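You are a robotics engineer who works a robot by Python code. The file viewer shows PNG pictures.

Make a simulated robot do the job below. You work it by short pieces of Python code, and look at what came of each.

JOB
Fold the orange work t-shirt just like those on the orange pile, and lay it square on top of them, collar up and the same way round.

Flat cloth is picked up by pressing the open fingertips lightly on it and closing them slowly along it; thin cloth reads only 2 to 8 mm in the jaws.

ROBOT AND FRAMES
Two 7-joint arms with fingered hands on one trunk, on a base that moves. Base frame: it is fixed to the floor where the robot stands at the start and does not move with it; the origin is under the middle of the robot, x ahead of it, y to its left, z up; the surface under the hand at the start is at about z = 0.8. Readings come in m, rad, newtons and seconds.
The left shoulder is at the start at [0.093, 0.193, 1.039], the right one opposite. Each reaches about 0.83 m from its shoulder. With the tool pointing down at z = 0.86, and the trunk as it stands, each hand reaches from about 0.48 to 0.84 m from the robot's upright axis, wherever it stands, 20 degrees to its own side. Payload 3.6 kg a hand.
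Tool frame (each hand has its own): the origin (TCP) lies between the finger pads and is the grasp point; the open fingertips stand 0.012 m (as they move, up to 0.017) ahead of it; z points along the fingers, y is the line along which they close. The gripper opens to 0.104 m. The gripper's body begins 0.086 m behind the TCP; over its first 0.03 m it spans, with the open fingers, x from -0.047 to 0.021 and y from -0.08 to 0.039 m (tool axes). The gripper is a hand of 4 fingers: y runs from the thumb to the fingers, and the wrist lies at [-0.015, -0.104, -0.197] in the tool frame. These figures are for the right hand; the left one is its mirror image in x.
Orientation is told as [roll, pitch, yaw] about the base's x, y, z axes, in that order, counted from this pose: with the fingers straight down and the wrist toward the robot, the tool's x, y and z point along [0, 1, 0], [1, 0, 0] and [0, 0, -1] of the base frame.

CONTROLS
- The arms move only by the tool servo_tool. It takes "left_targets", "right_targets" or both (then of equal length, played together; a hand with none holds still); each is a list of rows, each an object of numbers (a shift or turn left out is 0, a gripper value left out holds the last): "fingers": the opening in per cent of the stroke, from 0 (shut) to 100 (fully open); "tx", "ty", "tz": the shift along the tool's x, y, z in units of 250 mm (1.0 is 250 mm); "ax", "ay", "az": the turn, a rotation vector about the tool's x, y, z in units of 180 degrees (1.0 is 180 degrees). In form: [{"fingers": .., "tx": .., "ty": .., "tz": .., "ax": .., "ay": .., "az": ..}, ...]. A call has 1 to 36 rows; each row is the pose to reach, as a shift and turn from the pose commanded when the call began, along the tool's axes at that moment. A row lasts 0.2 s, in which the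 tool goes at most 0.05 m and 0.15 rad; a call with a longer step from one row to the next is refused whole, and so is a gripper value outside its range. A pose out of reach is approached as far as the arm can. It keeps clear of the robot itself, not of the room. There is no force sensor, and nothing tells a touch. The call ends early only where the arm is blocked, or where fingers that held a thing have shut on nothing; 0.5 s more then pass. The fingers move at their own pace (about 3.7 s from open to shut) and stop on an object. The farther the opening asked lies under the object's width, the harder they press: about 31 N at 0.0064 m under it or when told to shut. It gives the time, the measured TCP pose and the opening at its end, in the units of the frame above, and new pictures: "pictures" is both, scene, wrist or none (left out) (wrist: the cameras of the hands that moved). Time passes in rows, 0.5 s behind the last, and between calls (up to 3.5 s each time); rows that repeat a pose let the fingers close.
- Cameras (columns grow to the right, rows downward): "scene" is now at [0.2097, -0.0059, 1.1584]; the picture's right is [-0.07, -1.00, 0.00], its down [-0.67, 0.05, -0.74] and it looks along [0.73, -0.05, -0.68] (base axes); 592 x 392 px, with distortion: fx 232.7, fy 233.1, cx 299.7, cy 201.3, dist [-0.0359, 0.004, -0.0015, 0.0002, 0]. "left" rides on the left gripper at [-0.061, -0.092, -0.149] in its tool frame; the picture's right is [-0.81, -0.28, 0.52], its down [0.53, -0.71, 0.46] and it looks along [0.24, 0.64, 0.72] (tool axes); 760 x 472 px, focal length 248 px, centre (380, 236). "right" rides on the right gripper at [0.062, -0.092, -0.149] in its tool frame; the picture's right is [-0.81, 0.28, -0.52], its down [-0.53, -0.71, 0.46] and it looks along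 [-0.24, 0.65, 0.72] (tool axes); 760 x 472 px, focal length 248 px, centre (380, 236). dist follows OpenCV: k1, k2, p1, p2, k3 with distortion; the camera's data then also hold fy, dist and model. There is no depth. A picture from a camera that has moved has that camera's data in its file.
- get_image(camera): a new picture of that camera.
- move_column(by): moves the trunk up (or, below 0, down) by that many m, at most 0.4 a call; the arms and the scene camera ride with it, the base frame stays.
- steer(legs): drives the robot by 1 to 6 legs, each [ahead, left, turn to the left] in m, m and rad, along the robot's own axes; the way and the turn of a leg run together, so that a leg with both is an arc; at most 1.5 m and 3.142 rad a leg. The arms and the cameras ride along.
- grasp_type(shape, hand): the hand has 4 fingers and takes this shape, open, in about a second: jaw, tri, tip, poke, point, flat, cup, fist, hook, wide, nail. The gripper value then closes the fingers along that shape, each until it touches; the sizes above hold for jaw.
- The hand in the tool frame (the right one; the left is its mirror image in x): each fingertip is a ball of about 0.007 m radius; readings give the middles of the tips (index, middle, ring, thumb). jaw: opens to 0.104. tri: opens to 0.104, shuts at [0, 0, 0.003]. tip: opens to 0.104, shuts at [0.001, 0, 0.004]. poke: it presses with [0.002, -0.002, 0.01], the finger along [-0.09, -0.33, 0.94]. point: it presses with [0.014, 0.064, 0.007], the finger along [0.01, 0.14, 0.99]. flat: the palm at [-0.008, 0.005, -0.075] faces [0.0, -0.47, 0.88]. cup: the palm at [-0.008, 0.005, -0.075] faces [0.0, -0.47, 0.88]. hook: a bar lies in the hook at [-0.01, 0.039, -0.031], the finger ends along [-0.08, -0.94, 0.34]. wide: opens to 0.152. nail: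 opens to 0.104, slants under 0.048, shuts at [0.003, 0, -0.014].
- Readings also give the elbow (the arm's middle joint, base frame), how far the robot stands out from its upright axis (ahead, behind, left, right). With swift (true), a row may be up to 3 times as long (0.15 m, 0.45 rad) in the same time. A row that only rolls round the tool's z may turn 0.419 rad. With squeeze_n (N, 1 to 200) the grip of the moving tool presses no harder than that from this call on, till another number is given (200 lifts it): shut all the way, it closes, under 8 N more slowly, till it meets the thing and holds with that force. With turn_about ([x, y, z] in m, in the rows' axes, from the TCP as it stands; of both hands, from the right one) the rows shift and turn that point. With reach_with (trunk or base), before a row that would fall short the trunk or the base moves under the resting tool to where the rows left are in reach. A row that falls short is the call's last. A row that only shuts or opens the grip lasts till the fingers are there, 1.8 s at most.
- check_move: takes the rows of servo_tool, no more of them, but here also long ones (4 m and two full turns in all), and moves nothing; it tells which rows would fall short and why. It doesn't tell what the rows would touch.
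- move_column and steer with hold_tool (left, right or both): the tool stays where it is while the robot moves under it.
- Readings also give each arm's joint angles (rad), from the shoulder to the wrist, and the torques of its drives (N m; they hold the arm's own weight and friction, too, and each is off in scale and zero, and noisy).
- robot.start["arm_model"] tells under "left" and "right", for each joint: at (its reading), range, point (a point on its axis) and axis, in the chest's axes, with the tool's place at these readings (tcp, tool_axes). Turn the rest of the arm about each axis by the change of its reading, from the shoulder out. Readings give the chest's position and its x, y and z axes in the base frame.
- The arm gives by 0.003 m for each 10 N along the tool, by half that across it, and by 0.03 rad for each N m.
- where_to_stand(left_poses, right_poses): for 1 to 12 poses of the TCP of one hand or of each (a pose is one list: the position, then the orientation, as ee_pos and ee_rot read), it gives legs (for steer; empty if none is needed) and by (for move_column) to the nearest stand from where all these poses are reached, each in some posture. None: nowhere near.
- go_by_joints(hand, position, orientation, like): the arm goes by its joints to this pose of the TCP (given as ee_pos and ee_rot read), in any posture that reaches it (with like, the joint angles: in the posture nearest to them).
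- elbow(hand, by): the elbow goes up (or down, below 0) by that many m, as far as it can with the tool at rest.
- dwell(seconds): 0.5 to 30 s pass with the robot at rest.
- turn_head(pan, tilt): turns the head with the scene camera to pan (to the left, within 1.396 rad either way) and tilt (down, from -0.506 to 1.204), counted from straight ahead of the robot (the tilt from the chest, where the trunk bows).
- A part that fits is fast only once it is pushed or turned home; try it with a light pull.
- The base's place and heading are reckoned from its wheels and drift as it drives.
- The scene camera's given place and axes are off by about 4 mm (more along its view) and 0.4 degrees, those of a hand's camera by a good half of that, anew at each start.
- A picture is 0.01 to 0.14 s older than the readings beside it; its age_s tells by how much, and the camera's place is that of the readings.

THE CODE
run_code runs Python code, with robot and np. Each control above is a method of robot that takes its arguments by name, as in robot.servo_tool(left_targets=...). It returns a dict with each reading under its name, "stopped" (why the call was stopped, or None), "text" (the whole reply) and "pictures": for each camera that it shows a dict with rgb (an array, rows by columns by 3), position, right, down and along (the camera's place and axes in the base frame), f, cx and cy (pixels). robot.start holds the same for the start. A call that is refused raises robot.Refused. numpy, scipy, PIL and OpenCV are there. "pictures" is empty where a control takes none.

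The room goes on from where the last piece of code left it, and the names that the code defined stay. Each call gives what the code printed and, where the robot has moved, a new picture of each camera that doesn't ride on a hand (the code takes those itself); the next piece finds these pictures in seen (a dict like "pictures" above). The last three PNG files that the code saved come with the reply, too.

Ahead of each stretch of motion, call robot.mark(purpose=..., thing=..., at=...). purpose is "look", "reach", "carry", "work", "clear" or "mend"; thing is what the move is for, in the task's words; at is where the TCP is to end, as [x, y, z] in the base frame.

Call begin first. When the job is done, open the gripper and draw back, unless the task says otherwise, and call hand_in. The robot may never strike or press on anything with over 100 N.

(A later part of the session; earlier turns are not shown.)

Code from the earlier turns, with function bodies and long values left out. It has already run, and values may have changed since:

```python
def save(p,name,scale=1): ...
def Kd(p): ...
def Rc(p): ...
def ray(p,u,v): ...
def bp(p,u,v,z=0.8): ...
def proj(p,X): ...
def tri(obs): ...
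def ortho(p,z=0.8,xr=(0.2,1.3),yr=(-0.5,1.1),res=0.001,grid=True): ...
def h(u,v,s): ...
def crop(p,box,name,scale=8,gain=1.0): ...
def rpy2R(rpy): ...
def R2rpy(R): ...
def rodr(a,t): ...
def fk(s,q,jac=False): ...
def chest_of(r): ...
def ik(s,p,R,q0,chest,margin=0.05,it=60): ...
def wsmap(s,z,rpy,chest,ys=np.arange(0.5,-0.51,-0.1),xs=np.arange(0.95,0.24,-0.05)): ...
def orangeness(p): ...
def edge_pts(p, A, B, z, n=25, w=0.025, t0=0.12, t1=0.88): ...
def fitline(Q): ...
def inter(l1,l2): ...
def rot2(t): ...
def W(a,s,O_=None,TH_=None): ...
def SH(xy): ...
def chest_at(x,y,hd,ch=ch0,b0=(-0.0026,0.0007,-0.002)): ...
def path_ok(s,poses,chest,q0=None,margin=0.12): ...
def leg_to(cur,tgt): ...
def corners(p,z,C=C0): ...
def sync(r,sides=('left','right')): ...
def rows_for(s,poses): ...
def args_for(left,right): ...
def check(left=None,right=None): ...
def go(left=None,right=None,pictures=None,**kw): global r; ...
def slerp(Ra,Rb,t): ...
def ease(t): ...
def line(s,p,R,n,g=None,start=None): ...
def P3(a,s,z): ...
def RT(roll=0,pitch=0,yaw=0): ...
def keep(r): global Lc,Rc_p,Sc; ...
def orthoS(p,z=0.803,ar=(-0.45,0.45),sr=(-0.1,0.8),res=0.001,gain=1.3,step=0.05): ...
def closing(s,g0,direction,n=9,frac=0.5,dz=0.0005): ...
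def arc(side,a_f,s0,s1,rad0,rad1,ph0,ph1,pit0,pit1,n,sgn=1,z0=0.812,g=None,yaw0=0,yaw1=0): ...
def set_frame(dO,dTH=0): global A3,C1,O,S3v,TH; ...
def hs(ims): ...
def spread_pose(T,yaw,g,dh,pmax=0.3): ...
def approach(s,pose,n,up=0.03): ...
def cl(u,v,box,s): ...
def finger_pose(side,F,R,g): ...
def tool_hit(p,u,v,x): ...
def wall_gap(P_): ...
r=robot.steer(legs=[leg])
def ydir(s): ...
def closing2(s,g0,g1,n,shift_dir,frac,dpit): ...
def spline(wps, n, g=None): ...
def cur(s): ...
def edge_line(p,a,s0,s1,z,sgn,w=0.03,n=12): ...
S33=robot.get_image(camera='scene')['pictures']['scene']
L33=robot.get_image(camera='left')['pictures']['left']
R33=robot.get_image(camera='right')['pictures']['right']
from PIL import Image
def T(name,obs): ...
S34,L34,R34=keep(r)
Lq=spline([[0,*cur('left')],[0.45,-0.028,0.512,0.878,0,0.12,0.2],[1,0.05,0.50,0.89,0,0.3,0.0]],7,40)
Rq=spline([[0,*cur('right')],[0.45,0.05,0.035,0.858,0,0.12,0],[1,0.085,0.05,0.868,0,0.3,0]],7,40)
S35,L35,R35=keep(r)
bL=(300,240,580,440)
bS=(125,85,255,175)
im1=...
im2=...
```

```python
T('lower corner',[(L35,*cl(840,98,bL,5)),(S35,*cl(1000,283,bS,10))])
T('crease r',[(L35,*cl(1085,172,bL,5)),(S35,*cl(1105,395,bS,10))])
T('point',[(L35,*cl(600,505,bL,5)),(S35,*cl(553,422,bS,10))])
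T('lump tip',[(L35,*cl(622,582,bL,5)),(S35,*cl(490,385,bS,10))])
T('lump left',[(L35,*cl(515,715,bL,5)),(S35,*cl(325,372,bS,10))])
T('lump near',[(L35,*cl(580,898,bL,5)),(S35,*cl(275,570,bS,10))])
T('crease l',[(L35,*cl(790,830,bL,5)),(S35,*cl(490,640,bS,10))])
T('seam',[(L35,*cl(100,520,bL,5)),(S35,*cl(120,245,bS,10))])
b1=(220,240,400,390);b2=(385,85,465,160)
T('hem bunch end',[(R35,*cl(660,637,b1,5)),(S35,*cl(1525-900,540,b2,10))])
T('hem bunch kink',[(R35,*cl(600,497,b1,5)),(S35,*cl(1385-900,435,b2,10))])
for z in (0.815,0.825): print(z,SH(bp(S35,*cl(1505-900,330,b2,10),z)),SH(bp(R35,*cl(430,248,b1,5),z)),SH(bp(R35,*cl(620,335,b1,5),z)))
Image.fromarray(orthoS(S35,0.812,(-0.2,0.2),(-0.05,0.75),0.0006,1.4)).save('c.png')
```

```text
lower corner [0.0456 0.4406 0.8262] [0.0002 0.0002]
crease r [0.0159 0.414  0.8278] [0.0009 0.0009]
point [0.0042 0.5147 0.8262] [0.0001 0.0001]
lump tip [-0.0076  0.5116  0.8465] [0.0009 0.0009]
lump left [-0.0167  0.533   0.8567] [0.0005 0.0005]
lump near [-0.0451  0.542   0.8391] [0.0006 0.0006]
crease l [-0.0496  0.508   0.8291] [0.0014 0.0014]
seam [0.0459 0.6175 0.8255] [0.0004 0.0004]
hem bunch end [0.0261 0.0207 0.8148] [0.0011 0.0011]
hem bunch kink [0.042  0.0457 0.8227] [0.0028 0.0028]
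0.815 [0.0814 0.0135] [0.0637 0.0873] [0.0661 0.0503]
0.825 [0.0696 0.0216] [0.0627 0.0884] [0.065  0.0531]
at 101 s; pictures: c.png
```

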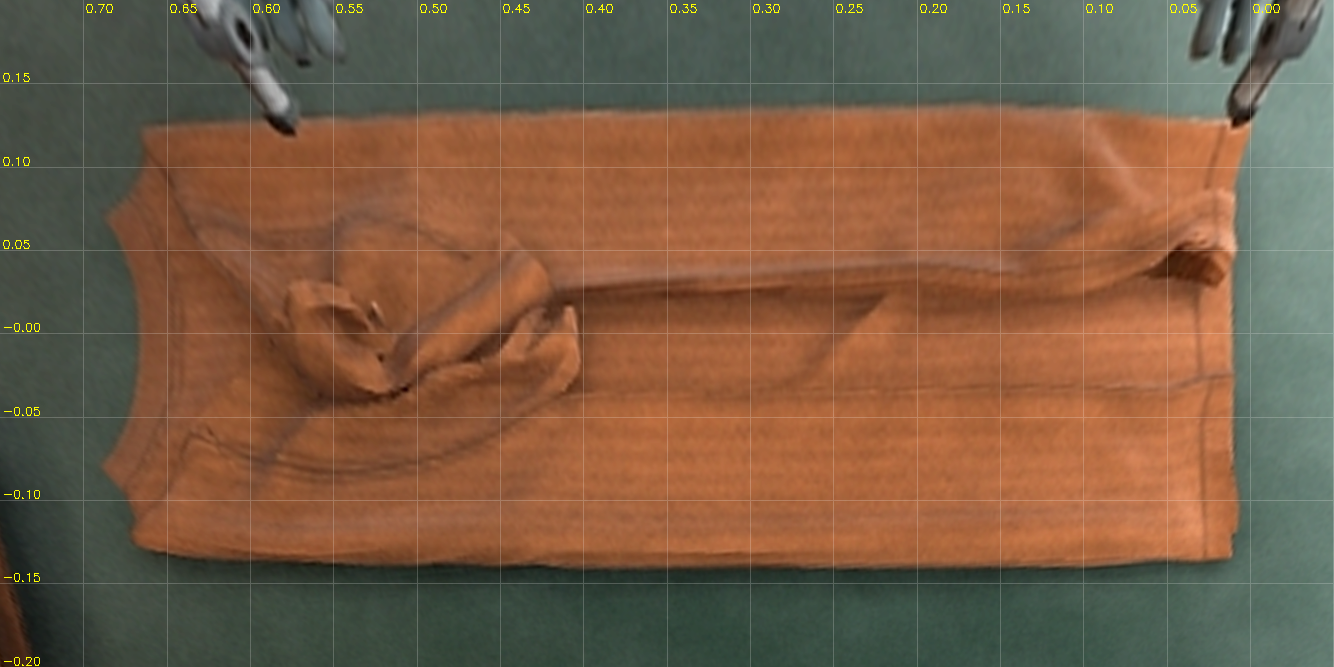

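```python
print({k:v for k,v in r.items() if k not in('pictures','text')})
def turn_path(side,tgt,n,g,zmid=None):
    # flowing path with a (nearly) even yaw rate
    c=cur(side);out=[]
    for i in range(1,n+1):
        t=i/n;e=ease(t);k=0.75*t+0.25*e
        v=[c[j]+(tgt[j]-c[j])*e for j in range(5)]
        if zmid is not None: v[2]+=zmid*np.sin(np.pi*t)
        out.append((P3(*v[:3]),RT(v[3],v[4],c[5]+(tgt[5]-c[5])*k),g))
    return out
TL=P3(0.047,0.535,0.8115);yl=-np.pi+0.1
TR=P3(0.108,0.026,0.8088);yr=-np.pi+0.05
sl=spread_pose(TL,yl,8,0.006);sr=spread_pose(TR,yr,8,0.005)
def p6(pose,yaw,dz=0):
    e=R2rpy(pose[1]);return [*SH(pose[0]),pose[0][2]+dz,e[0],e[1],yaw]
print(p6(sl,yl),p6(sr,yr))
Lq=turn_path('left',p6(sl,yl,0.05),25,8);Rq=turn_path('right',p6(sr,yr,0.035),25,8)
Lq2=Lq+[sl,spread_pose(TL,yl,100,0.006)];Rq2=Rq+[sr,spread_pose(TR,yr,100,0.005)]
print(check(Lq2,Rq2))
```

```text
{'stopped': None, 'time': 101.5, 'left_ee_pos': [0.9134, 0.2083, 0.89], 'left_ee_rot': [-0.002, 0.299, -0.588], 'left_grip_width': 0.04, 'left_shape': 'jaw', 'left_fingertips': [[-0.006, 0.0265, 0.0041], [0.011, 0.0276, 0.0037], [0.0287, 0.0286, 0.0009], [0.0007, -0.0289, 0.0031]], 'left_joint angles': [2.169, 1.164, -1.312, 1.929, 1.379, -1.569, 0.859], 'left_joint torques': [10.81, -0.2, 7.25, -0.14, -0.31, 0.36, 0.08], 'left_elbow': [0.832, 0.5199, 1.043], 'right_ee_pos': [0.6942, -0.1862, 0.868], 'right_ee_rot': [-0.002, 0.297, -0.586], 'right_grip_width': 0.0411, 'right_shape': 'jaw', 'right_fingertips': [[0.0052, 0.0276, 0.0043], [-0.0107, 0.0277, 0.0038], [-0.0273, 0.0284, 0.0002], [-0.0003, -0.0288, 0.003]], 'right_joint angles': [1.852, 0.595, -0.887, 1.578, -2.11, 1.759, -2.527], 'right_joint torques': [17.94, 1.45, 5.43, 2.13, -0.02, -0.21, 0.0], 'right_elbow': [0.388,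 -0.175, 0.966], "left joints allow a turn about the tool's z of": [2.094, -2.269], "right joints allow a turn about the tool's z of": [1.92, -0.349], 'trunk travel left (down, up)': [-0.267, 0.269], 'robot x, y, heading': [0.342, 0.3146, -0.701], 'stands out': [0.67, 0.29, 0.54, 0.43], 'chest position': [0.4026, 0.2713, 1.0516], 'chest axes': [[0.6179, -0.5248, -0.5855], [0.6474, 0.7621, 0.0001], [0.4462, -0.3791, 0.8107]], 'head pan, tilt': [0.199, 1.08]}
[np.float64(0.037273839658765386), np.float64(0.5340241288915119), np.float64(0.8176640149737173), np.float64(0.0), np.float64(-0.2999999999999998), -3.041592653589793] [np.float64(0.09815287811116515), np.float64(0.02550723319810056), np.float64(0.8148280155428942), np.float64(2.220446049250313e-16), np.float64(-0.28614706931151757), -3.0915926535897933]
left hand would fall short: row 23, 24, 25, 26 (row 23: joint 3, 6 at its end (1 is at the shoulder); short by 0.001 m and 0.087 rad; another posture of the arm reaches the last pose; with reach_with the robot looks for a place from which the rows are in reach)
right hand would fall short: row 19, 20, 21, 22, 23, 24, 25, 26, 27 (row 19: joint 3, 6 at its end (1 is at the shoulder); short by 0.001 m and 0.07 rad; another posture of the arm reaches the last pose; with reach_with the robot looks for a place from which the rows are in reach)
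left fingertips at the last pose, as now bent (base frame): [[0.857, 0.285, 0.816], [0.848, 0.27, 0.816], [0.84, 0.256, 0.819], [0.904, 0.253, 0.813]]
right fingertips at the last pose, as now bent (base frame): [[0.623, -0.18, 0.812], [0.631, -0.165, 0.812], [0.64, -0.151, 0.816], [0.675, -0.204, 0.81]]
{'stopped': None, 'text': 'left hand would fall short: row 23, 24, 25, 26 (row 23: joint 3, 6 at its end (1 is at the shoulder); short by 0.001 m and 0.087 rad; another posture of the arm reaches the last pose; with reach_with the robot looks for a place from which the rows are in reach)\nright hand would fall short: row 19, 20, 21, 22, 23, 24, 25, 26, 27 (row 19: joint 3, 6 at its end (1 is at the shoulder); short by 0.001 m and 0.07 rad; another posture of the arm reaches the last pose; with reach_with the robot looks for a place from which the rows are in reach)\nleft fingertips at the last pose, as now bent (base frame): [[0.857, 0.285, 0.816], [0.848, 0.27, 0.816], [0.84, 0.256, 0.819], [0.904, 0.253, 0.813]]\nright fingertips at the last pose, as now bent (base frame): [[0.623, -0.18, 0.812], [0.631, -0.165, 0.812], [0.64, -0.151, 0.816], [0.675, -0.204, 0.81]]', 'left hand would fall short': 'row 23, 24, 25, 26 (row 23: joint 3, 6 at its end (1 is at the shoulder); short by 0.001 m and 0.087 rad; another posture of the arm reaches the last pose; with reach_with the robot looks for a place from which the rows are in reach)', 'right hand would fall short': 'row 19, 20, 21, 22, 23, 24, 25, 26, 27 (row 19: joint 3, 6 at its end (1 is at the shoulder); short by 0.001 m and 0.07 rad; another posture of the arm reaches the last pose; with reach_with the robot looks for a place from which the rows are in reach)', 'left fingertips at the last pose, as now bent (base frame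)': [[0.857, 0.285, 0.816], [0.848, 0.27, 0.816], [0.84, 0.256, 0.819], [0.904, 0.253, 0.813]], 'right fingertips at the last pose, as now bent (base frame)': [[0.623, -0.18, 0.812], [0.631, -0.165, 0.812], [0.64, -0.151, 0.816], [0.675, -0.204, 0.81]], 'pictures': {}}
at 101 s; pictures: scene
```

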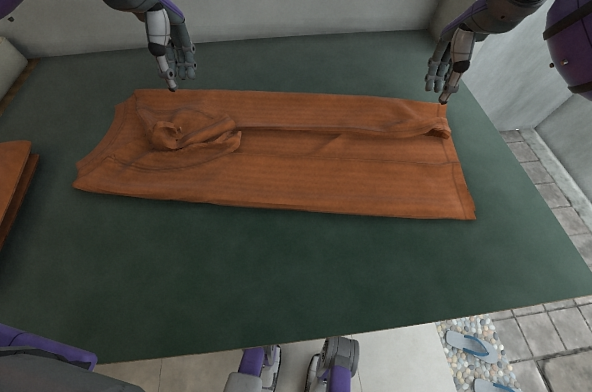

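```python
def spread2(side,F,yaw,g,dh,pmax=0.3):
    sep=g*0.00104+0.0145
    pit=min(pmax,np.arcsin(np.clip((dh-0.001)/sep,-0.9,0.9)))
    return finger_pose(side,F,RT(0,pit,yaw),g)
def thumb_pose(T,R,g):
    sep=g*0.00104+0.0145
    return (np.array(T)-R@np.array([0,-sep/2,0.003]),R,g)
def thumb_at(pose):
    p,R,g=pose;return p+R@np.array([0,-(g*0.00104+0.0145)/2,0.003])
FL=P3(0.058,0.537,0.8105);FR=P3(0.113,0.022,0.8085)
sl=spread2('left',FL,0.03,8,0.0095);sr=spread2('right',FR,0.03,8,0.006)
robot.mark(purpose='reach',thing='far flap of the orange t-shirt',at=sl[0].tolist())
go(approach('left',sl,6,0.035),approach('right',sr,6,0.025))
gs=[14,21,28,35,42,49,56,63,70,77,84,91,97,100]
Lq=[spread2('left',FL,0.03,g,0.0095) for g in gs];Rq=[spread2('right',FR,0.03,g,0.006) for g in gs]
robot.mark(purpose='work',thing='cuff and hem corner of the orange t-shirt',at=Lq[-1][0].tolist())
go(Lq,Rq,'both');S36,L36,R36=keep(r)
print(SH(thumb_at(Lq[-1])),thumb_at(Lq[-1])[2],SH(thumb_at(Rq[-1])))
```

```text
left pos [0.9267, 0.2305, 0.8186] err [ 0.0003 -0.0002  0.001 ] rot [-0.004, 0.298, -0.555] w 0.0081 tq [9.61, 1.72, 7.05, 0.1, -0.07, 0.06, 0.07]
right pos [0.6998, -0.2106, 0.8168] err [ 0.0003 -0.0004  0.002 ] rot [0.004, 0.216, -0.552] w 0.0089 tq [14.48, 3.19, 4.55, 2.54, -0.02, -0.16, -0.01]
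left pos [0.885, 0.2564, 0.8185] err [ 0.0003 -0.0002 -0.0002] rot [0.002, 0.07, -0.555] w 0.104 tq [6.73, 1.62, 6.38, 0.03, -0.33, 0.08, 0.09]
right pos [0.6581, -0.1847, 0.8154] err [ 0.0001 -0.0001  0.0004] rot [-0.003, 0.04, -0.557] w 0.1029 tq [13.12, 4.25, 5.03, 1.82, 0.05, -0.03, -0.11]
[-0.0595  0.5225] 0.8199794915994661 [-0.0054  0.0295]
at 107 s; pictures: scene, scene.png, left.png, right.png
```

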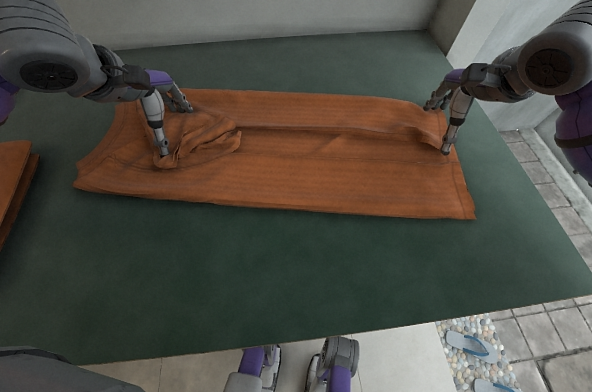

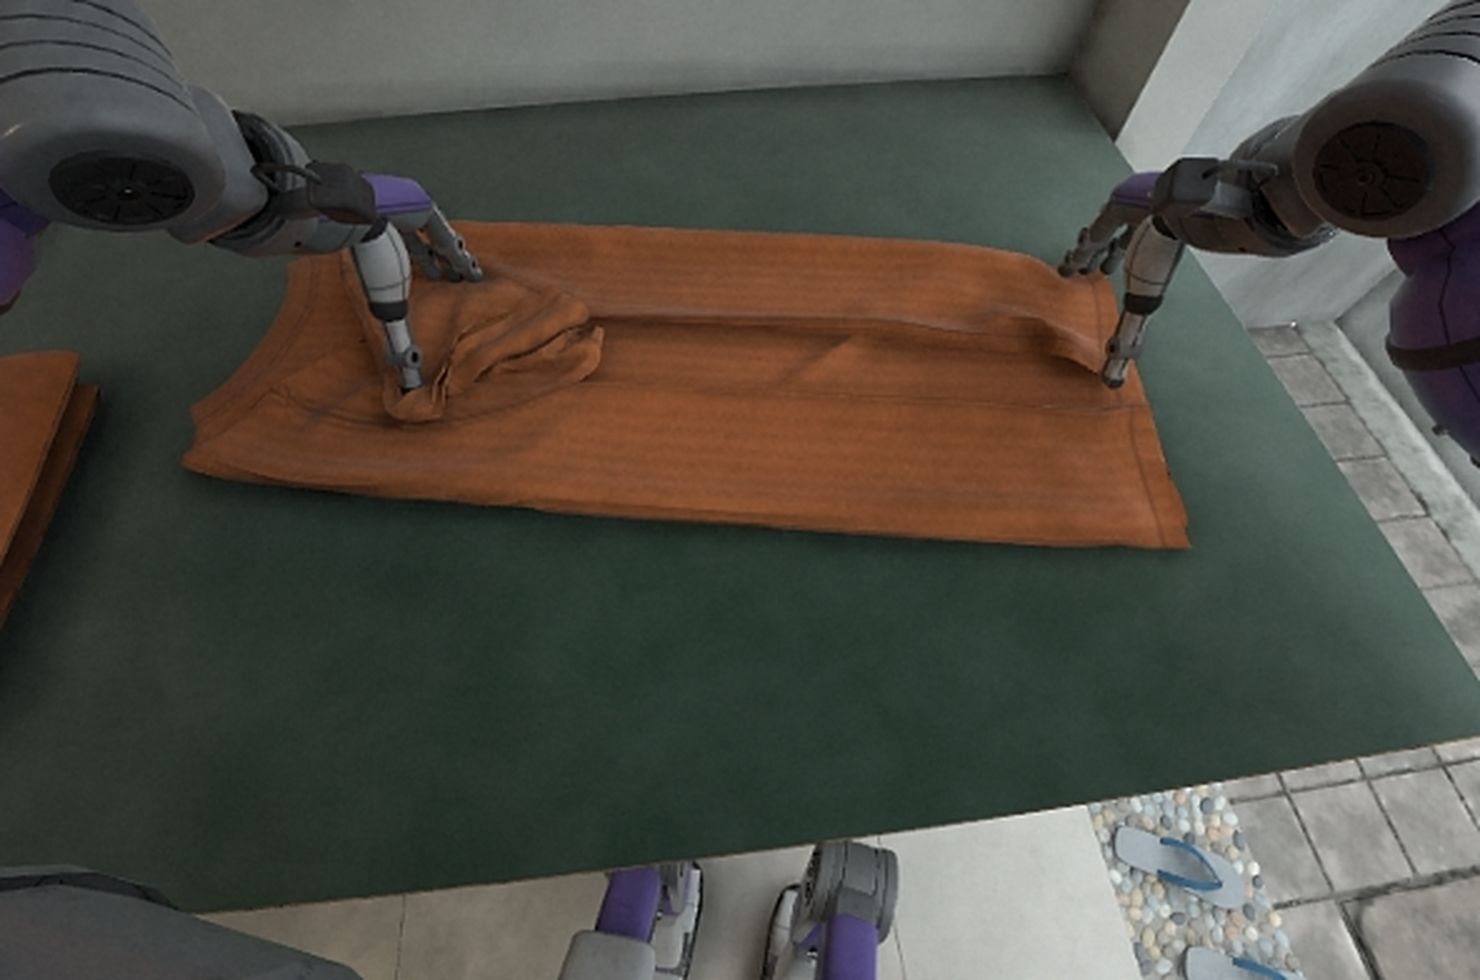

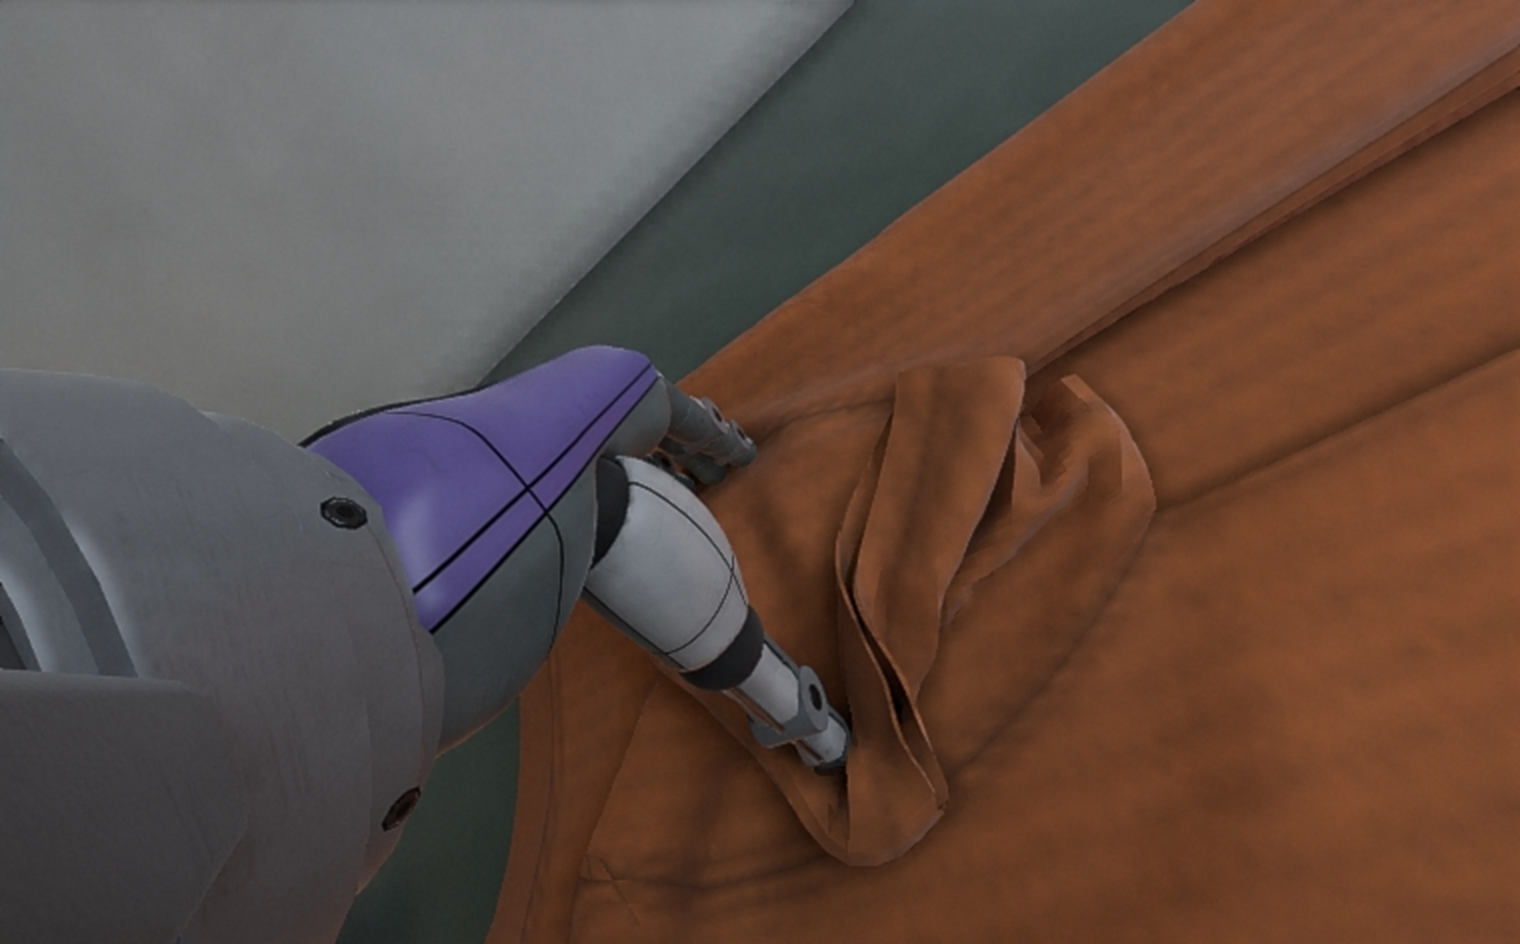

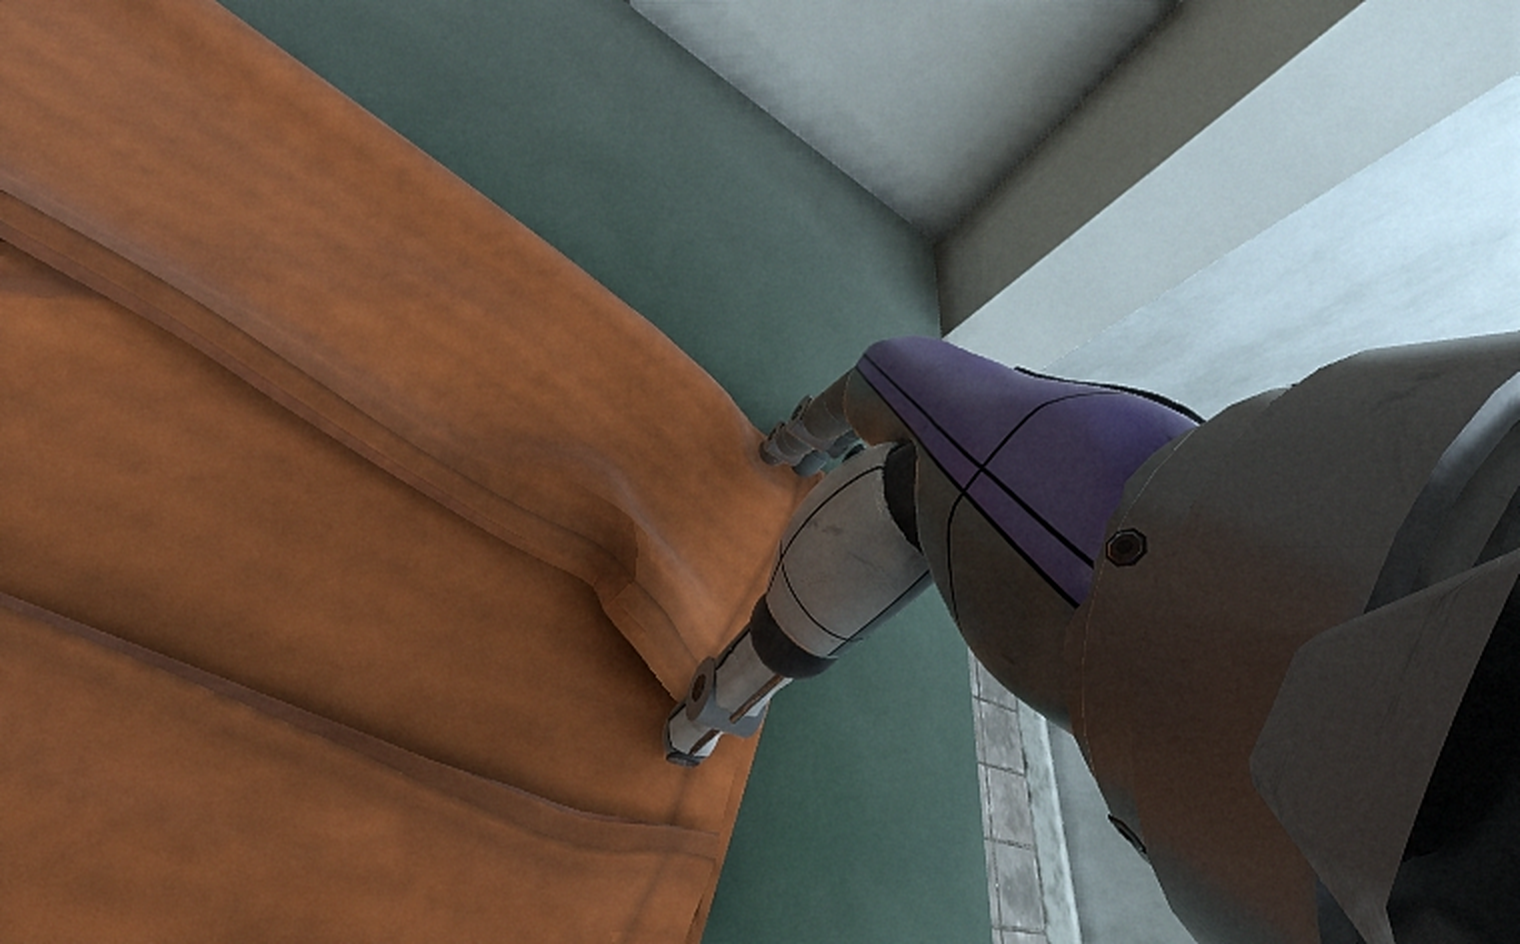

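```python
for nm,p,s0,s1 in [('S36',S36,0.05,0.52),('L36',L36,0.2,0.48),('R36',R36,0.045,0.3)]:
    e=edge_line(p,0.125,s0,s1,0.808,1)
    print(nm,[(round(x[1],2),round(x[0],3)) for x in e.tolist()])
crop(R36,(250,130,450,400),'a.png',5,1.9)
crop(S36,(370,80,480,175),'b.png',10,1.5)
crop(S36,(125,85,255,185),'c.png',10,1.5)
print(r['left_fingertips'],r['right_fingertips'])
```

```text
S36 [(0.05, 0.118), (0.09, 0.135), (0.14, 0.14), (0.18, 0.141), (0.22, 0.141), (0.26, 0.14), (0.31, 0.14), (0.35, 0.139), (0.39, 0.139), (0.43, 0.138), (0.48, 0.139), (0.52, 0.138)]
L36 [(0.3, 0.132), (0.33, 0.132), (0.35, 0.131), (0.38, 0.132), (0.4, 0.131), (0.43, 0.13), (0.45, 0.13), (0.48, 0.13)]
R36 [(0.05, 0.121), (0.07, 0.126), (0.09, 0.132), (0.11, 0.135), (0.14, 0.136), (0.16, 0.137), (0.18, 0.137), (0.21, 0.137), (0.23, 0.137), (0.25, 0.137), (0.28, 0.136)]
[[-0.0058, 0.0588, 0.0023], [0.0118, 0.062, 0.0036], [0.0279, 0.0598, -0.0001], [0.0001, -0.0585, 0.0023]] [[0.0057, 0.0581, 0.0034], [-0.0111, 0.063, 0.003], [-0.0287, 0.0603, -0.0002], [0.0, -0.059, 0.0017]]
at 107 s; pictures: a.png, b.png, c.png
```

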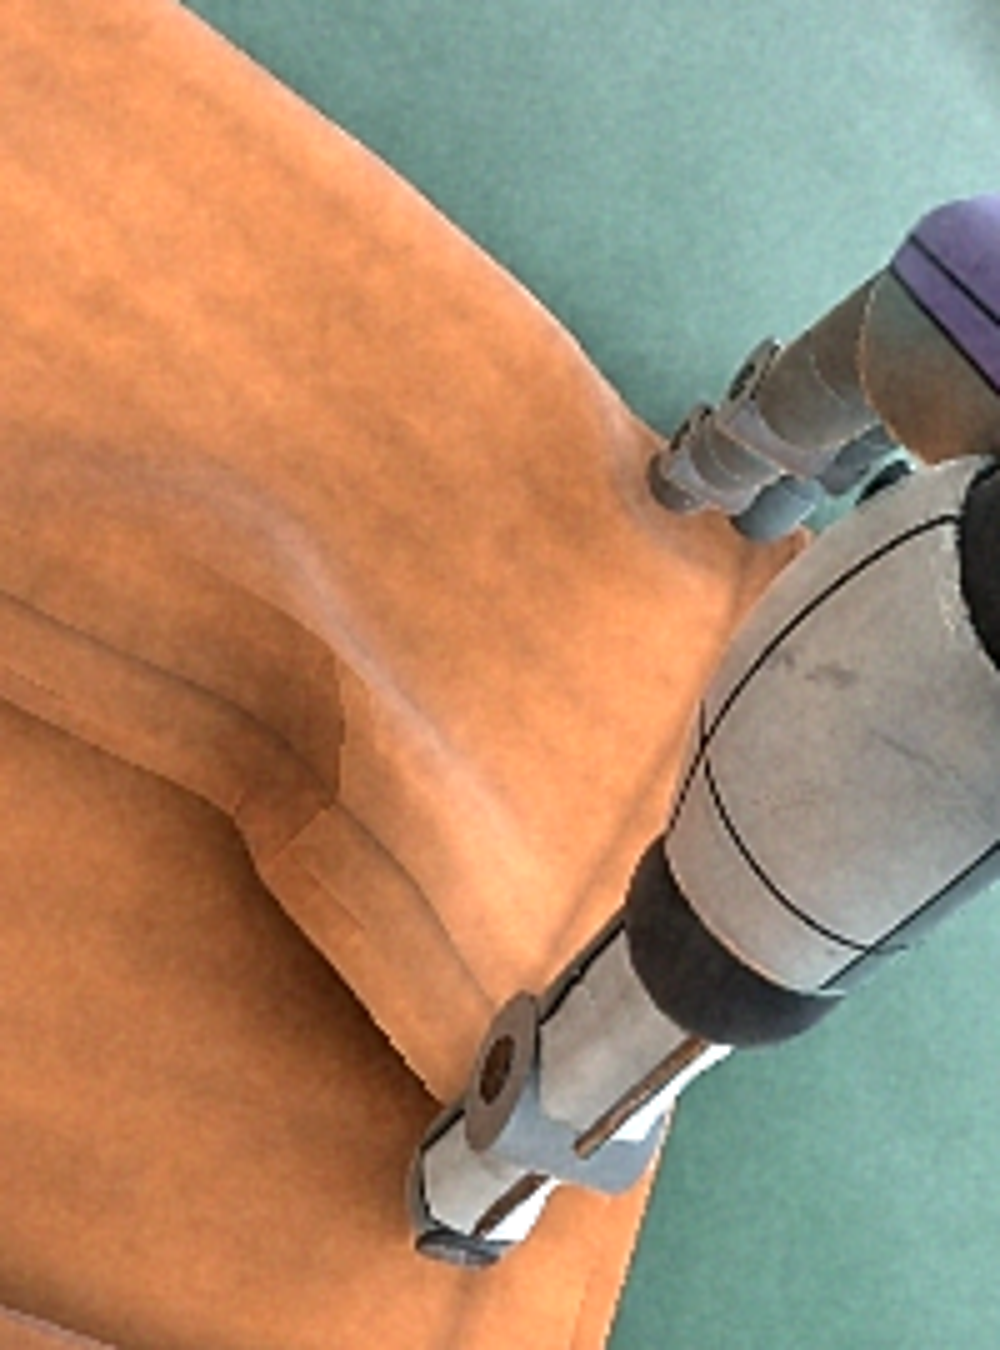

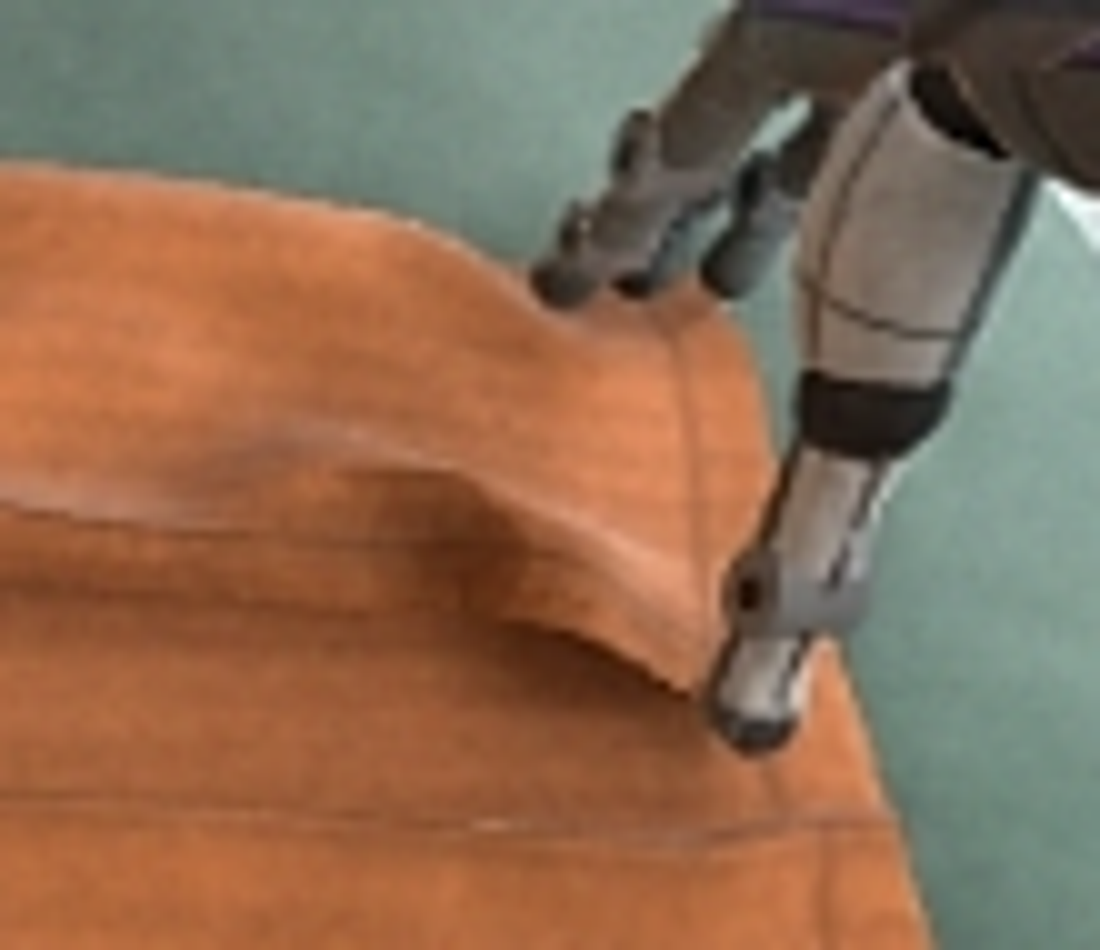

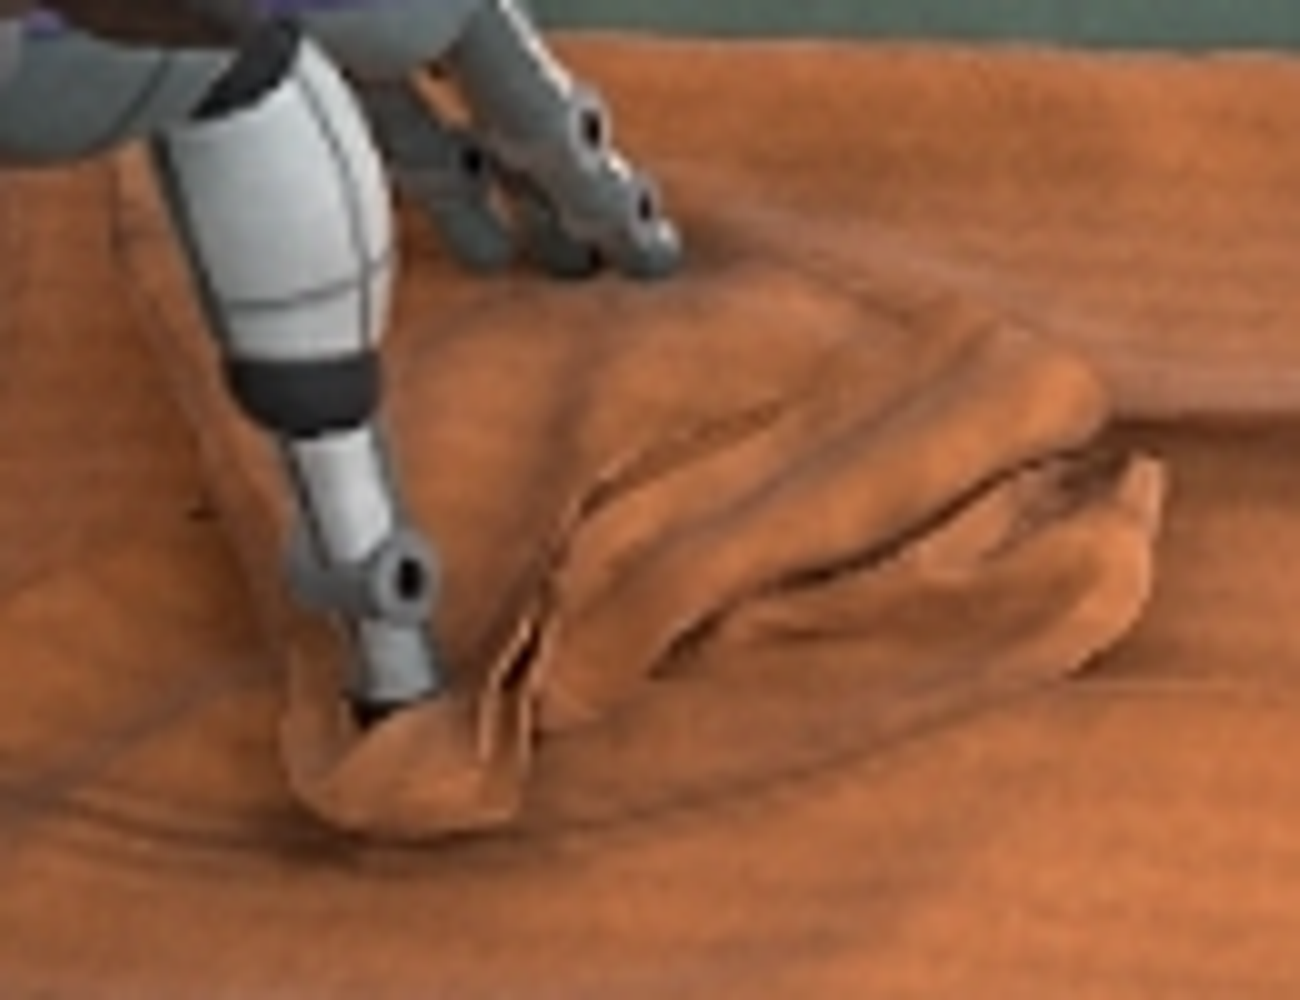

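```python
T0=thumb_at(Lq[-1]);t0=SH(T0)
Lq=[]
for a_,s_,z_,pit in [(t0[0],t0[1],0.8200,0.0),(t0[0]-0.004,t0[1]+0.001,0.8200,-0.09),(-0.075,0.527,0.820,-0.13),(-0.088,0.531,0.8205,-0.14),(-0.100,0.535,0.8215,-0.14),(-0.110,0.538,0.826,-0.12),(-0.114,0.538,0.842,-0.06)]:
    Lq.append(thumb_pose(P3(a_,s_,z_),RT(0,pit,0.03),100))
Rq=[]
for a_,z_,pit in [(0.113,0.8085,0.11),(0.113,0.8085,0.17),(0.118,0.8085,0.2),(0.124,0.8085,0.2),(0.128,0.8085,0.2),(0.129,0.816,0.2),(0.127,0.835,0.17)]:
    Rq.append(finger_pose('right',P3(a_,0.022,z_),RT(0,pit,0.03),100))
robot.mark(purpose='work',thing='sleeve tip and far fold of the orange t-shirt',at=Lq[-1][0].tolist())
go(Lq,Rq)
FL=P3(0.052,0.497,0.8105);sl=spread2('left',FL,0.7,8,0.011)
c=cur('left');tg=p6(sl,0.7,0.045)
Lq=spline([[0,*c],[0.3,c[0]+0.012,c[1]-0.005,0.885,0,0.05,0.2],[1,*tg]],15,8)
c=cur('right')
Rq=spline([[0,*c],[0.3,c[0]-0.03,c[1],0.90,0,0.12,-0.1],[1,-0.07,0.0,0.93,0,0.0,-0.9]],15,45)
robot.mark(purpose='reach',thing='cuff of the orange t-shirt',at=sl[0].tolist())
go(Lq,Rq,'both');S37,L37,R37=keep(r)
```

```text
left pos [0.8753, 0.2685, 0.8303] err [ 0.0278 -0.0313 -0.0182] rot [-0.002, -0.124, -0.555] w 0.1025 tq [5.83, 3.22, 6.54, 0.35, -0.48, 0.15, 0.1]
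right pos [0.6683, -0.1918, 0.8246] err [-0.0025  0.0012 -0.0243] rot [-0.004, 0.199, -0.557] w 0.0995 tq [15.49, 3.32, 5.48, 2.75, -0.22, -0.33, 0.03]
left pos [0.932, 0.1629, 0.851] err [ 0.0269 -0.0301 -0.0116] rot [-0.04, 0.251, 0.105] w 0.0078 tq [12.78, 0.56, 7.29, 0.32, -0.47, 0.08, 0.1]
right pos [0.5374, -0.1423, 0.9092] err [-0.      0.     -0.0208] rot [-0.024, 0.014, -1.487] w 0.047 tq [11.97, -1.29, 5.16, -1.14, -0.42, 0.21, -0.01]
at 112 s; pictures: scene, scene.png, left.png, right.png
```

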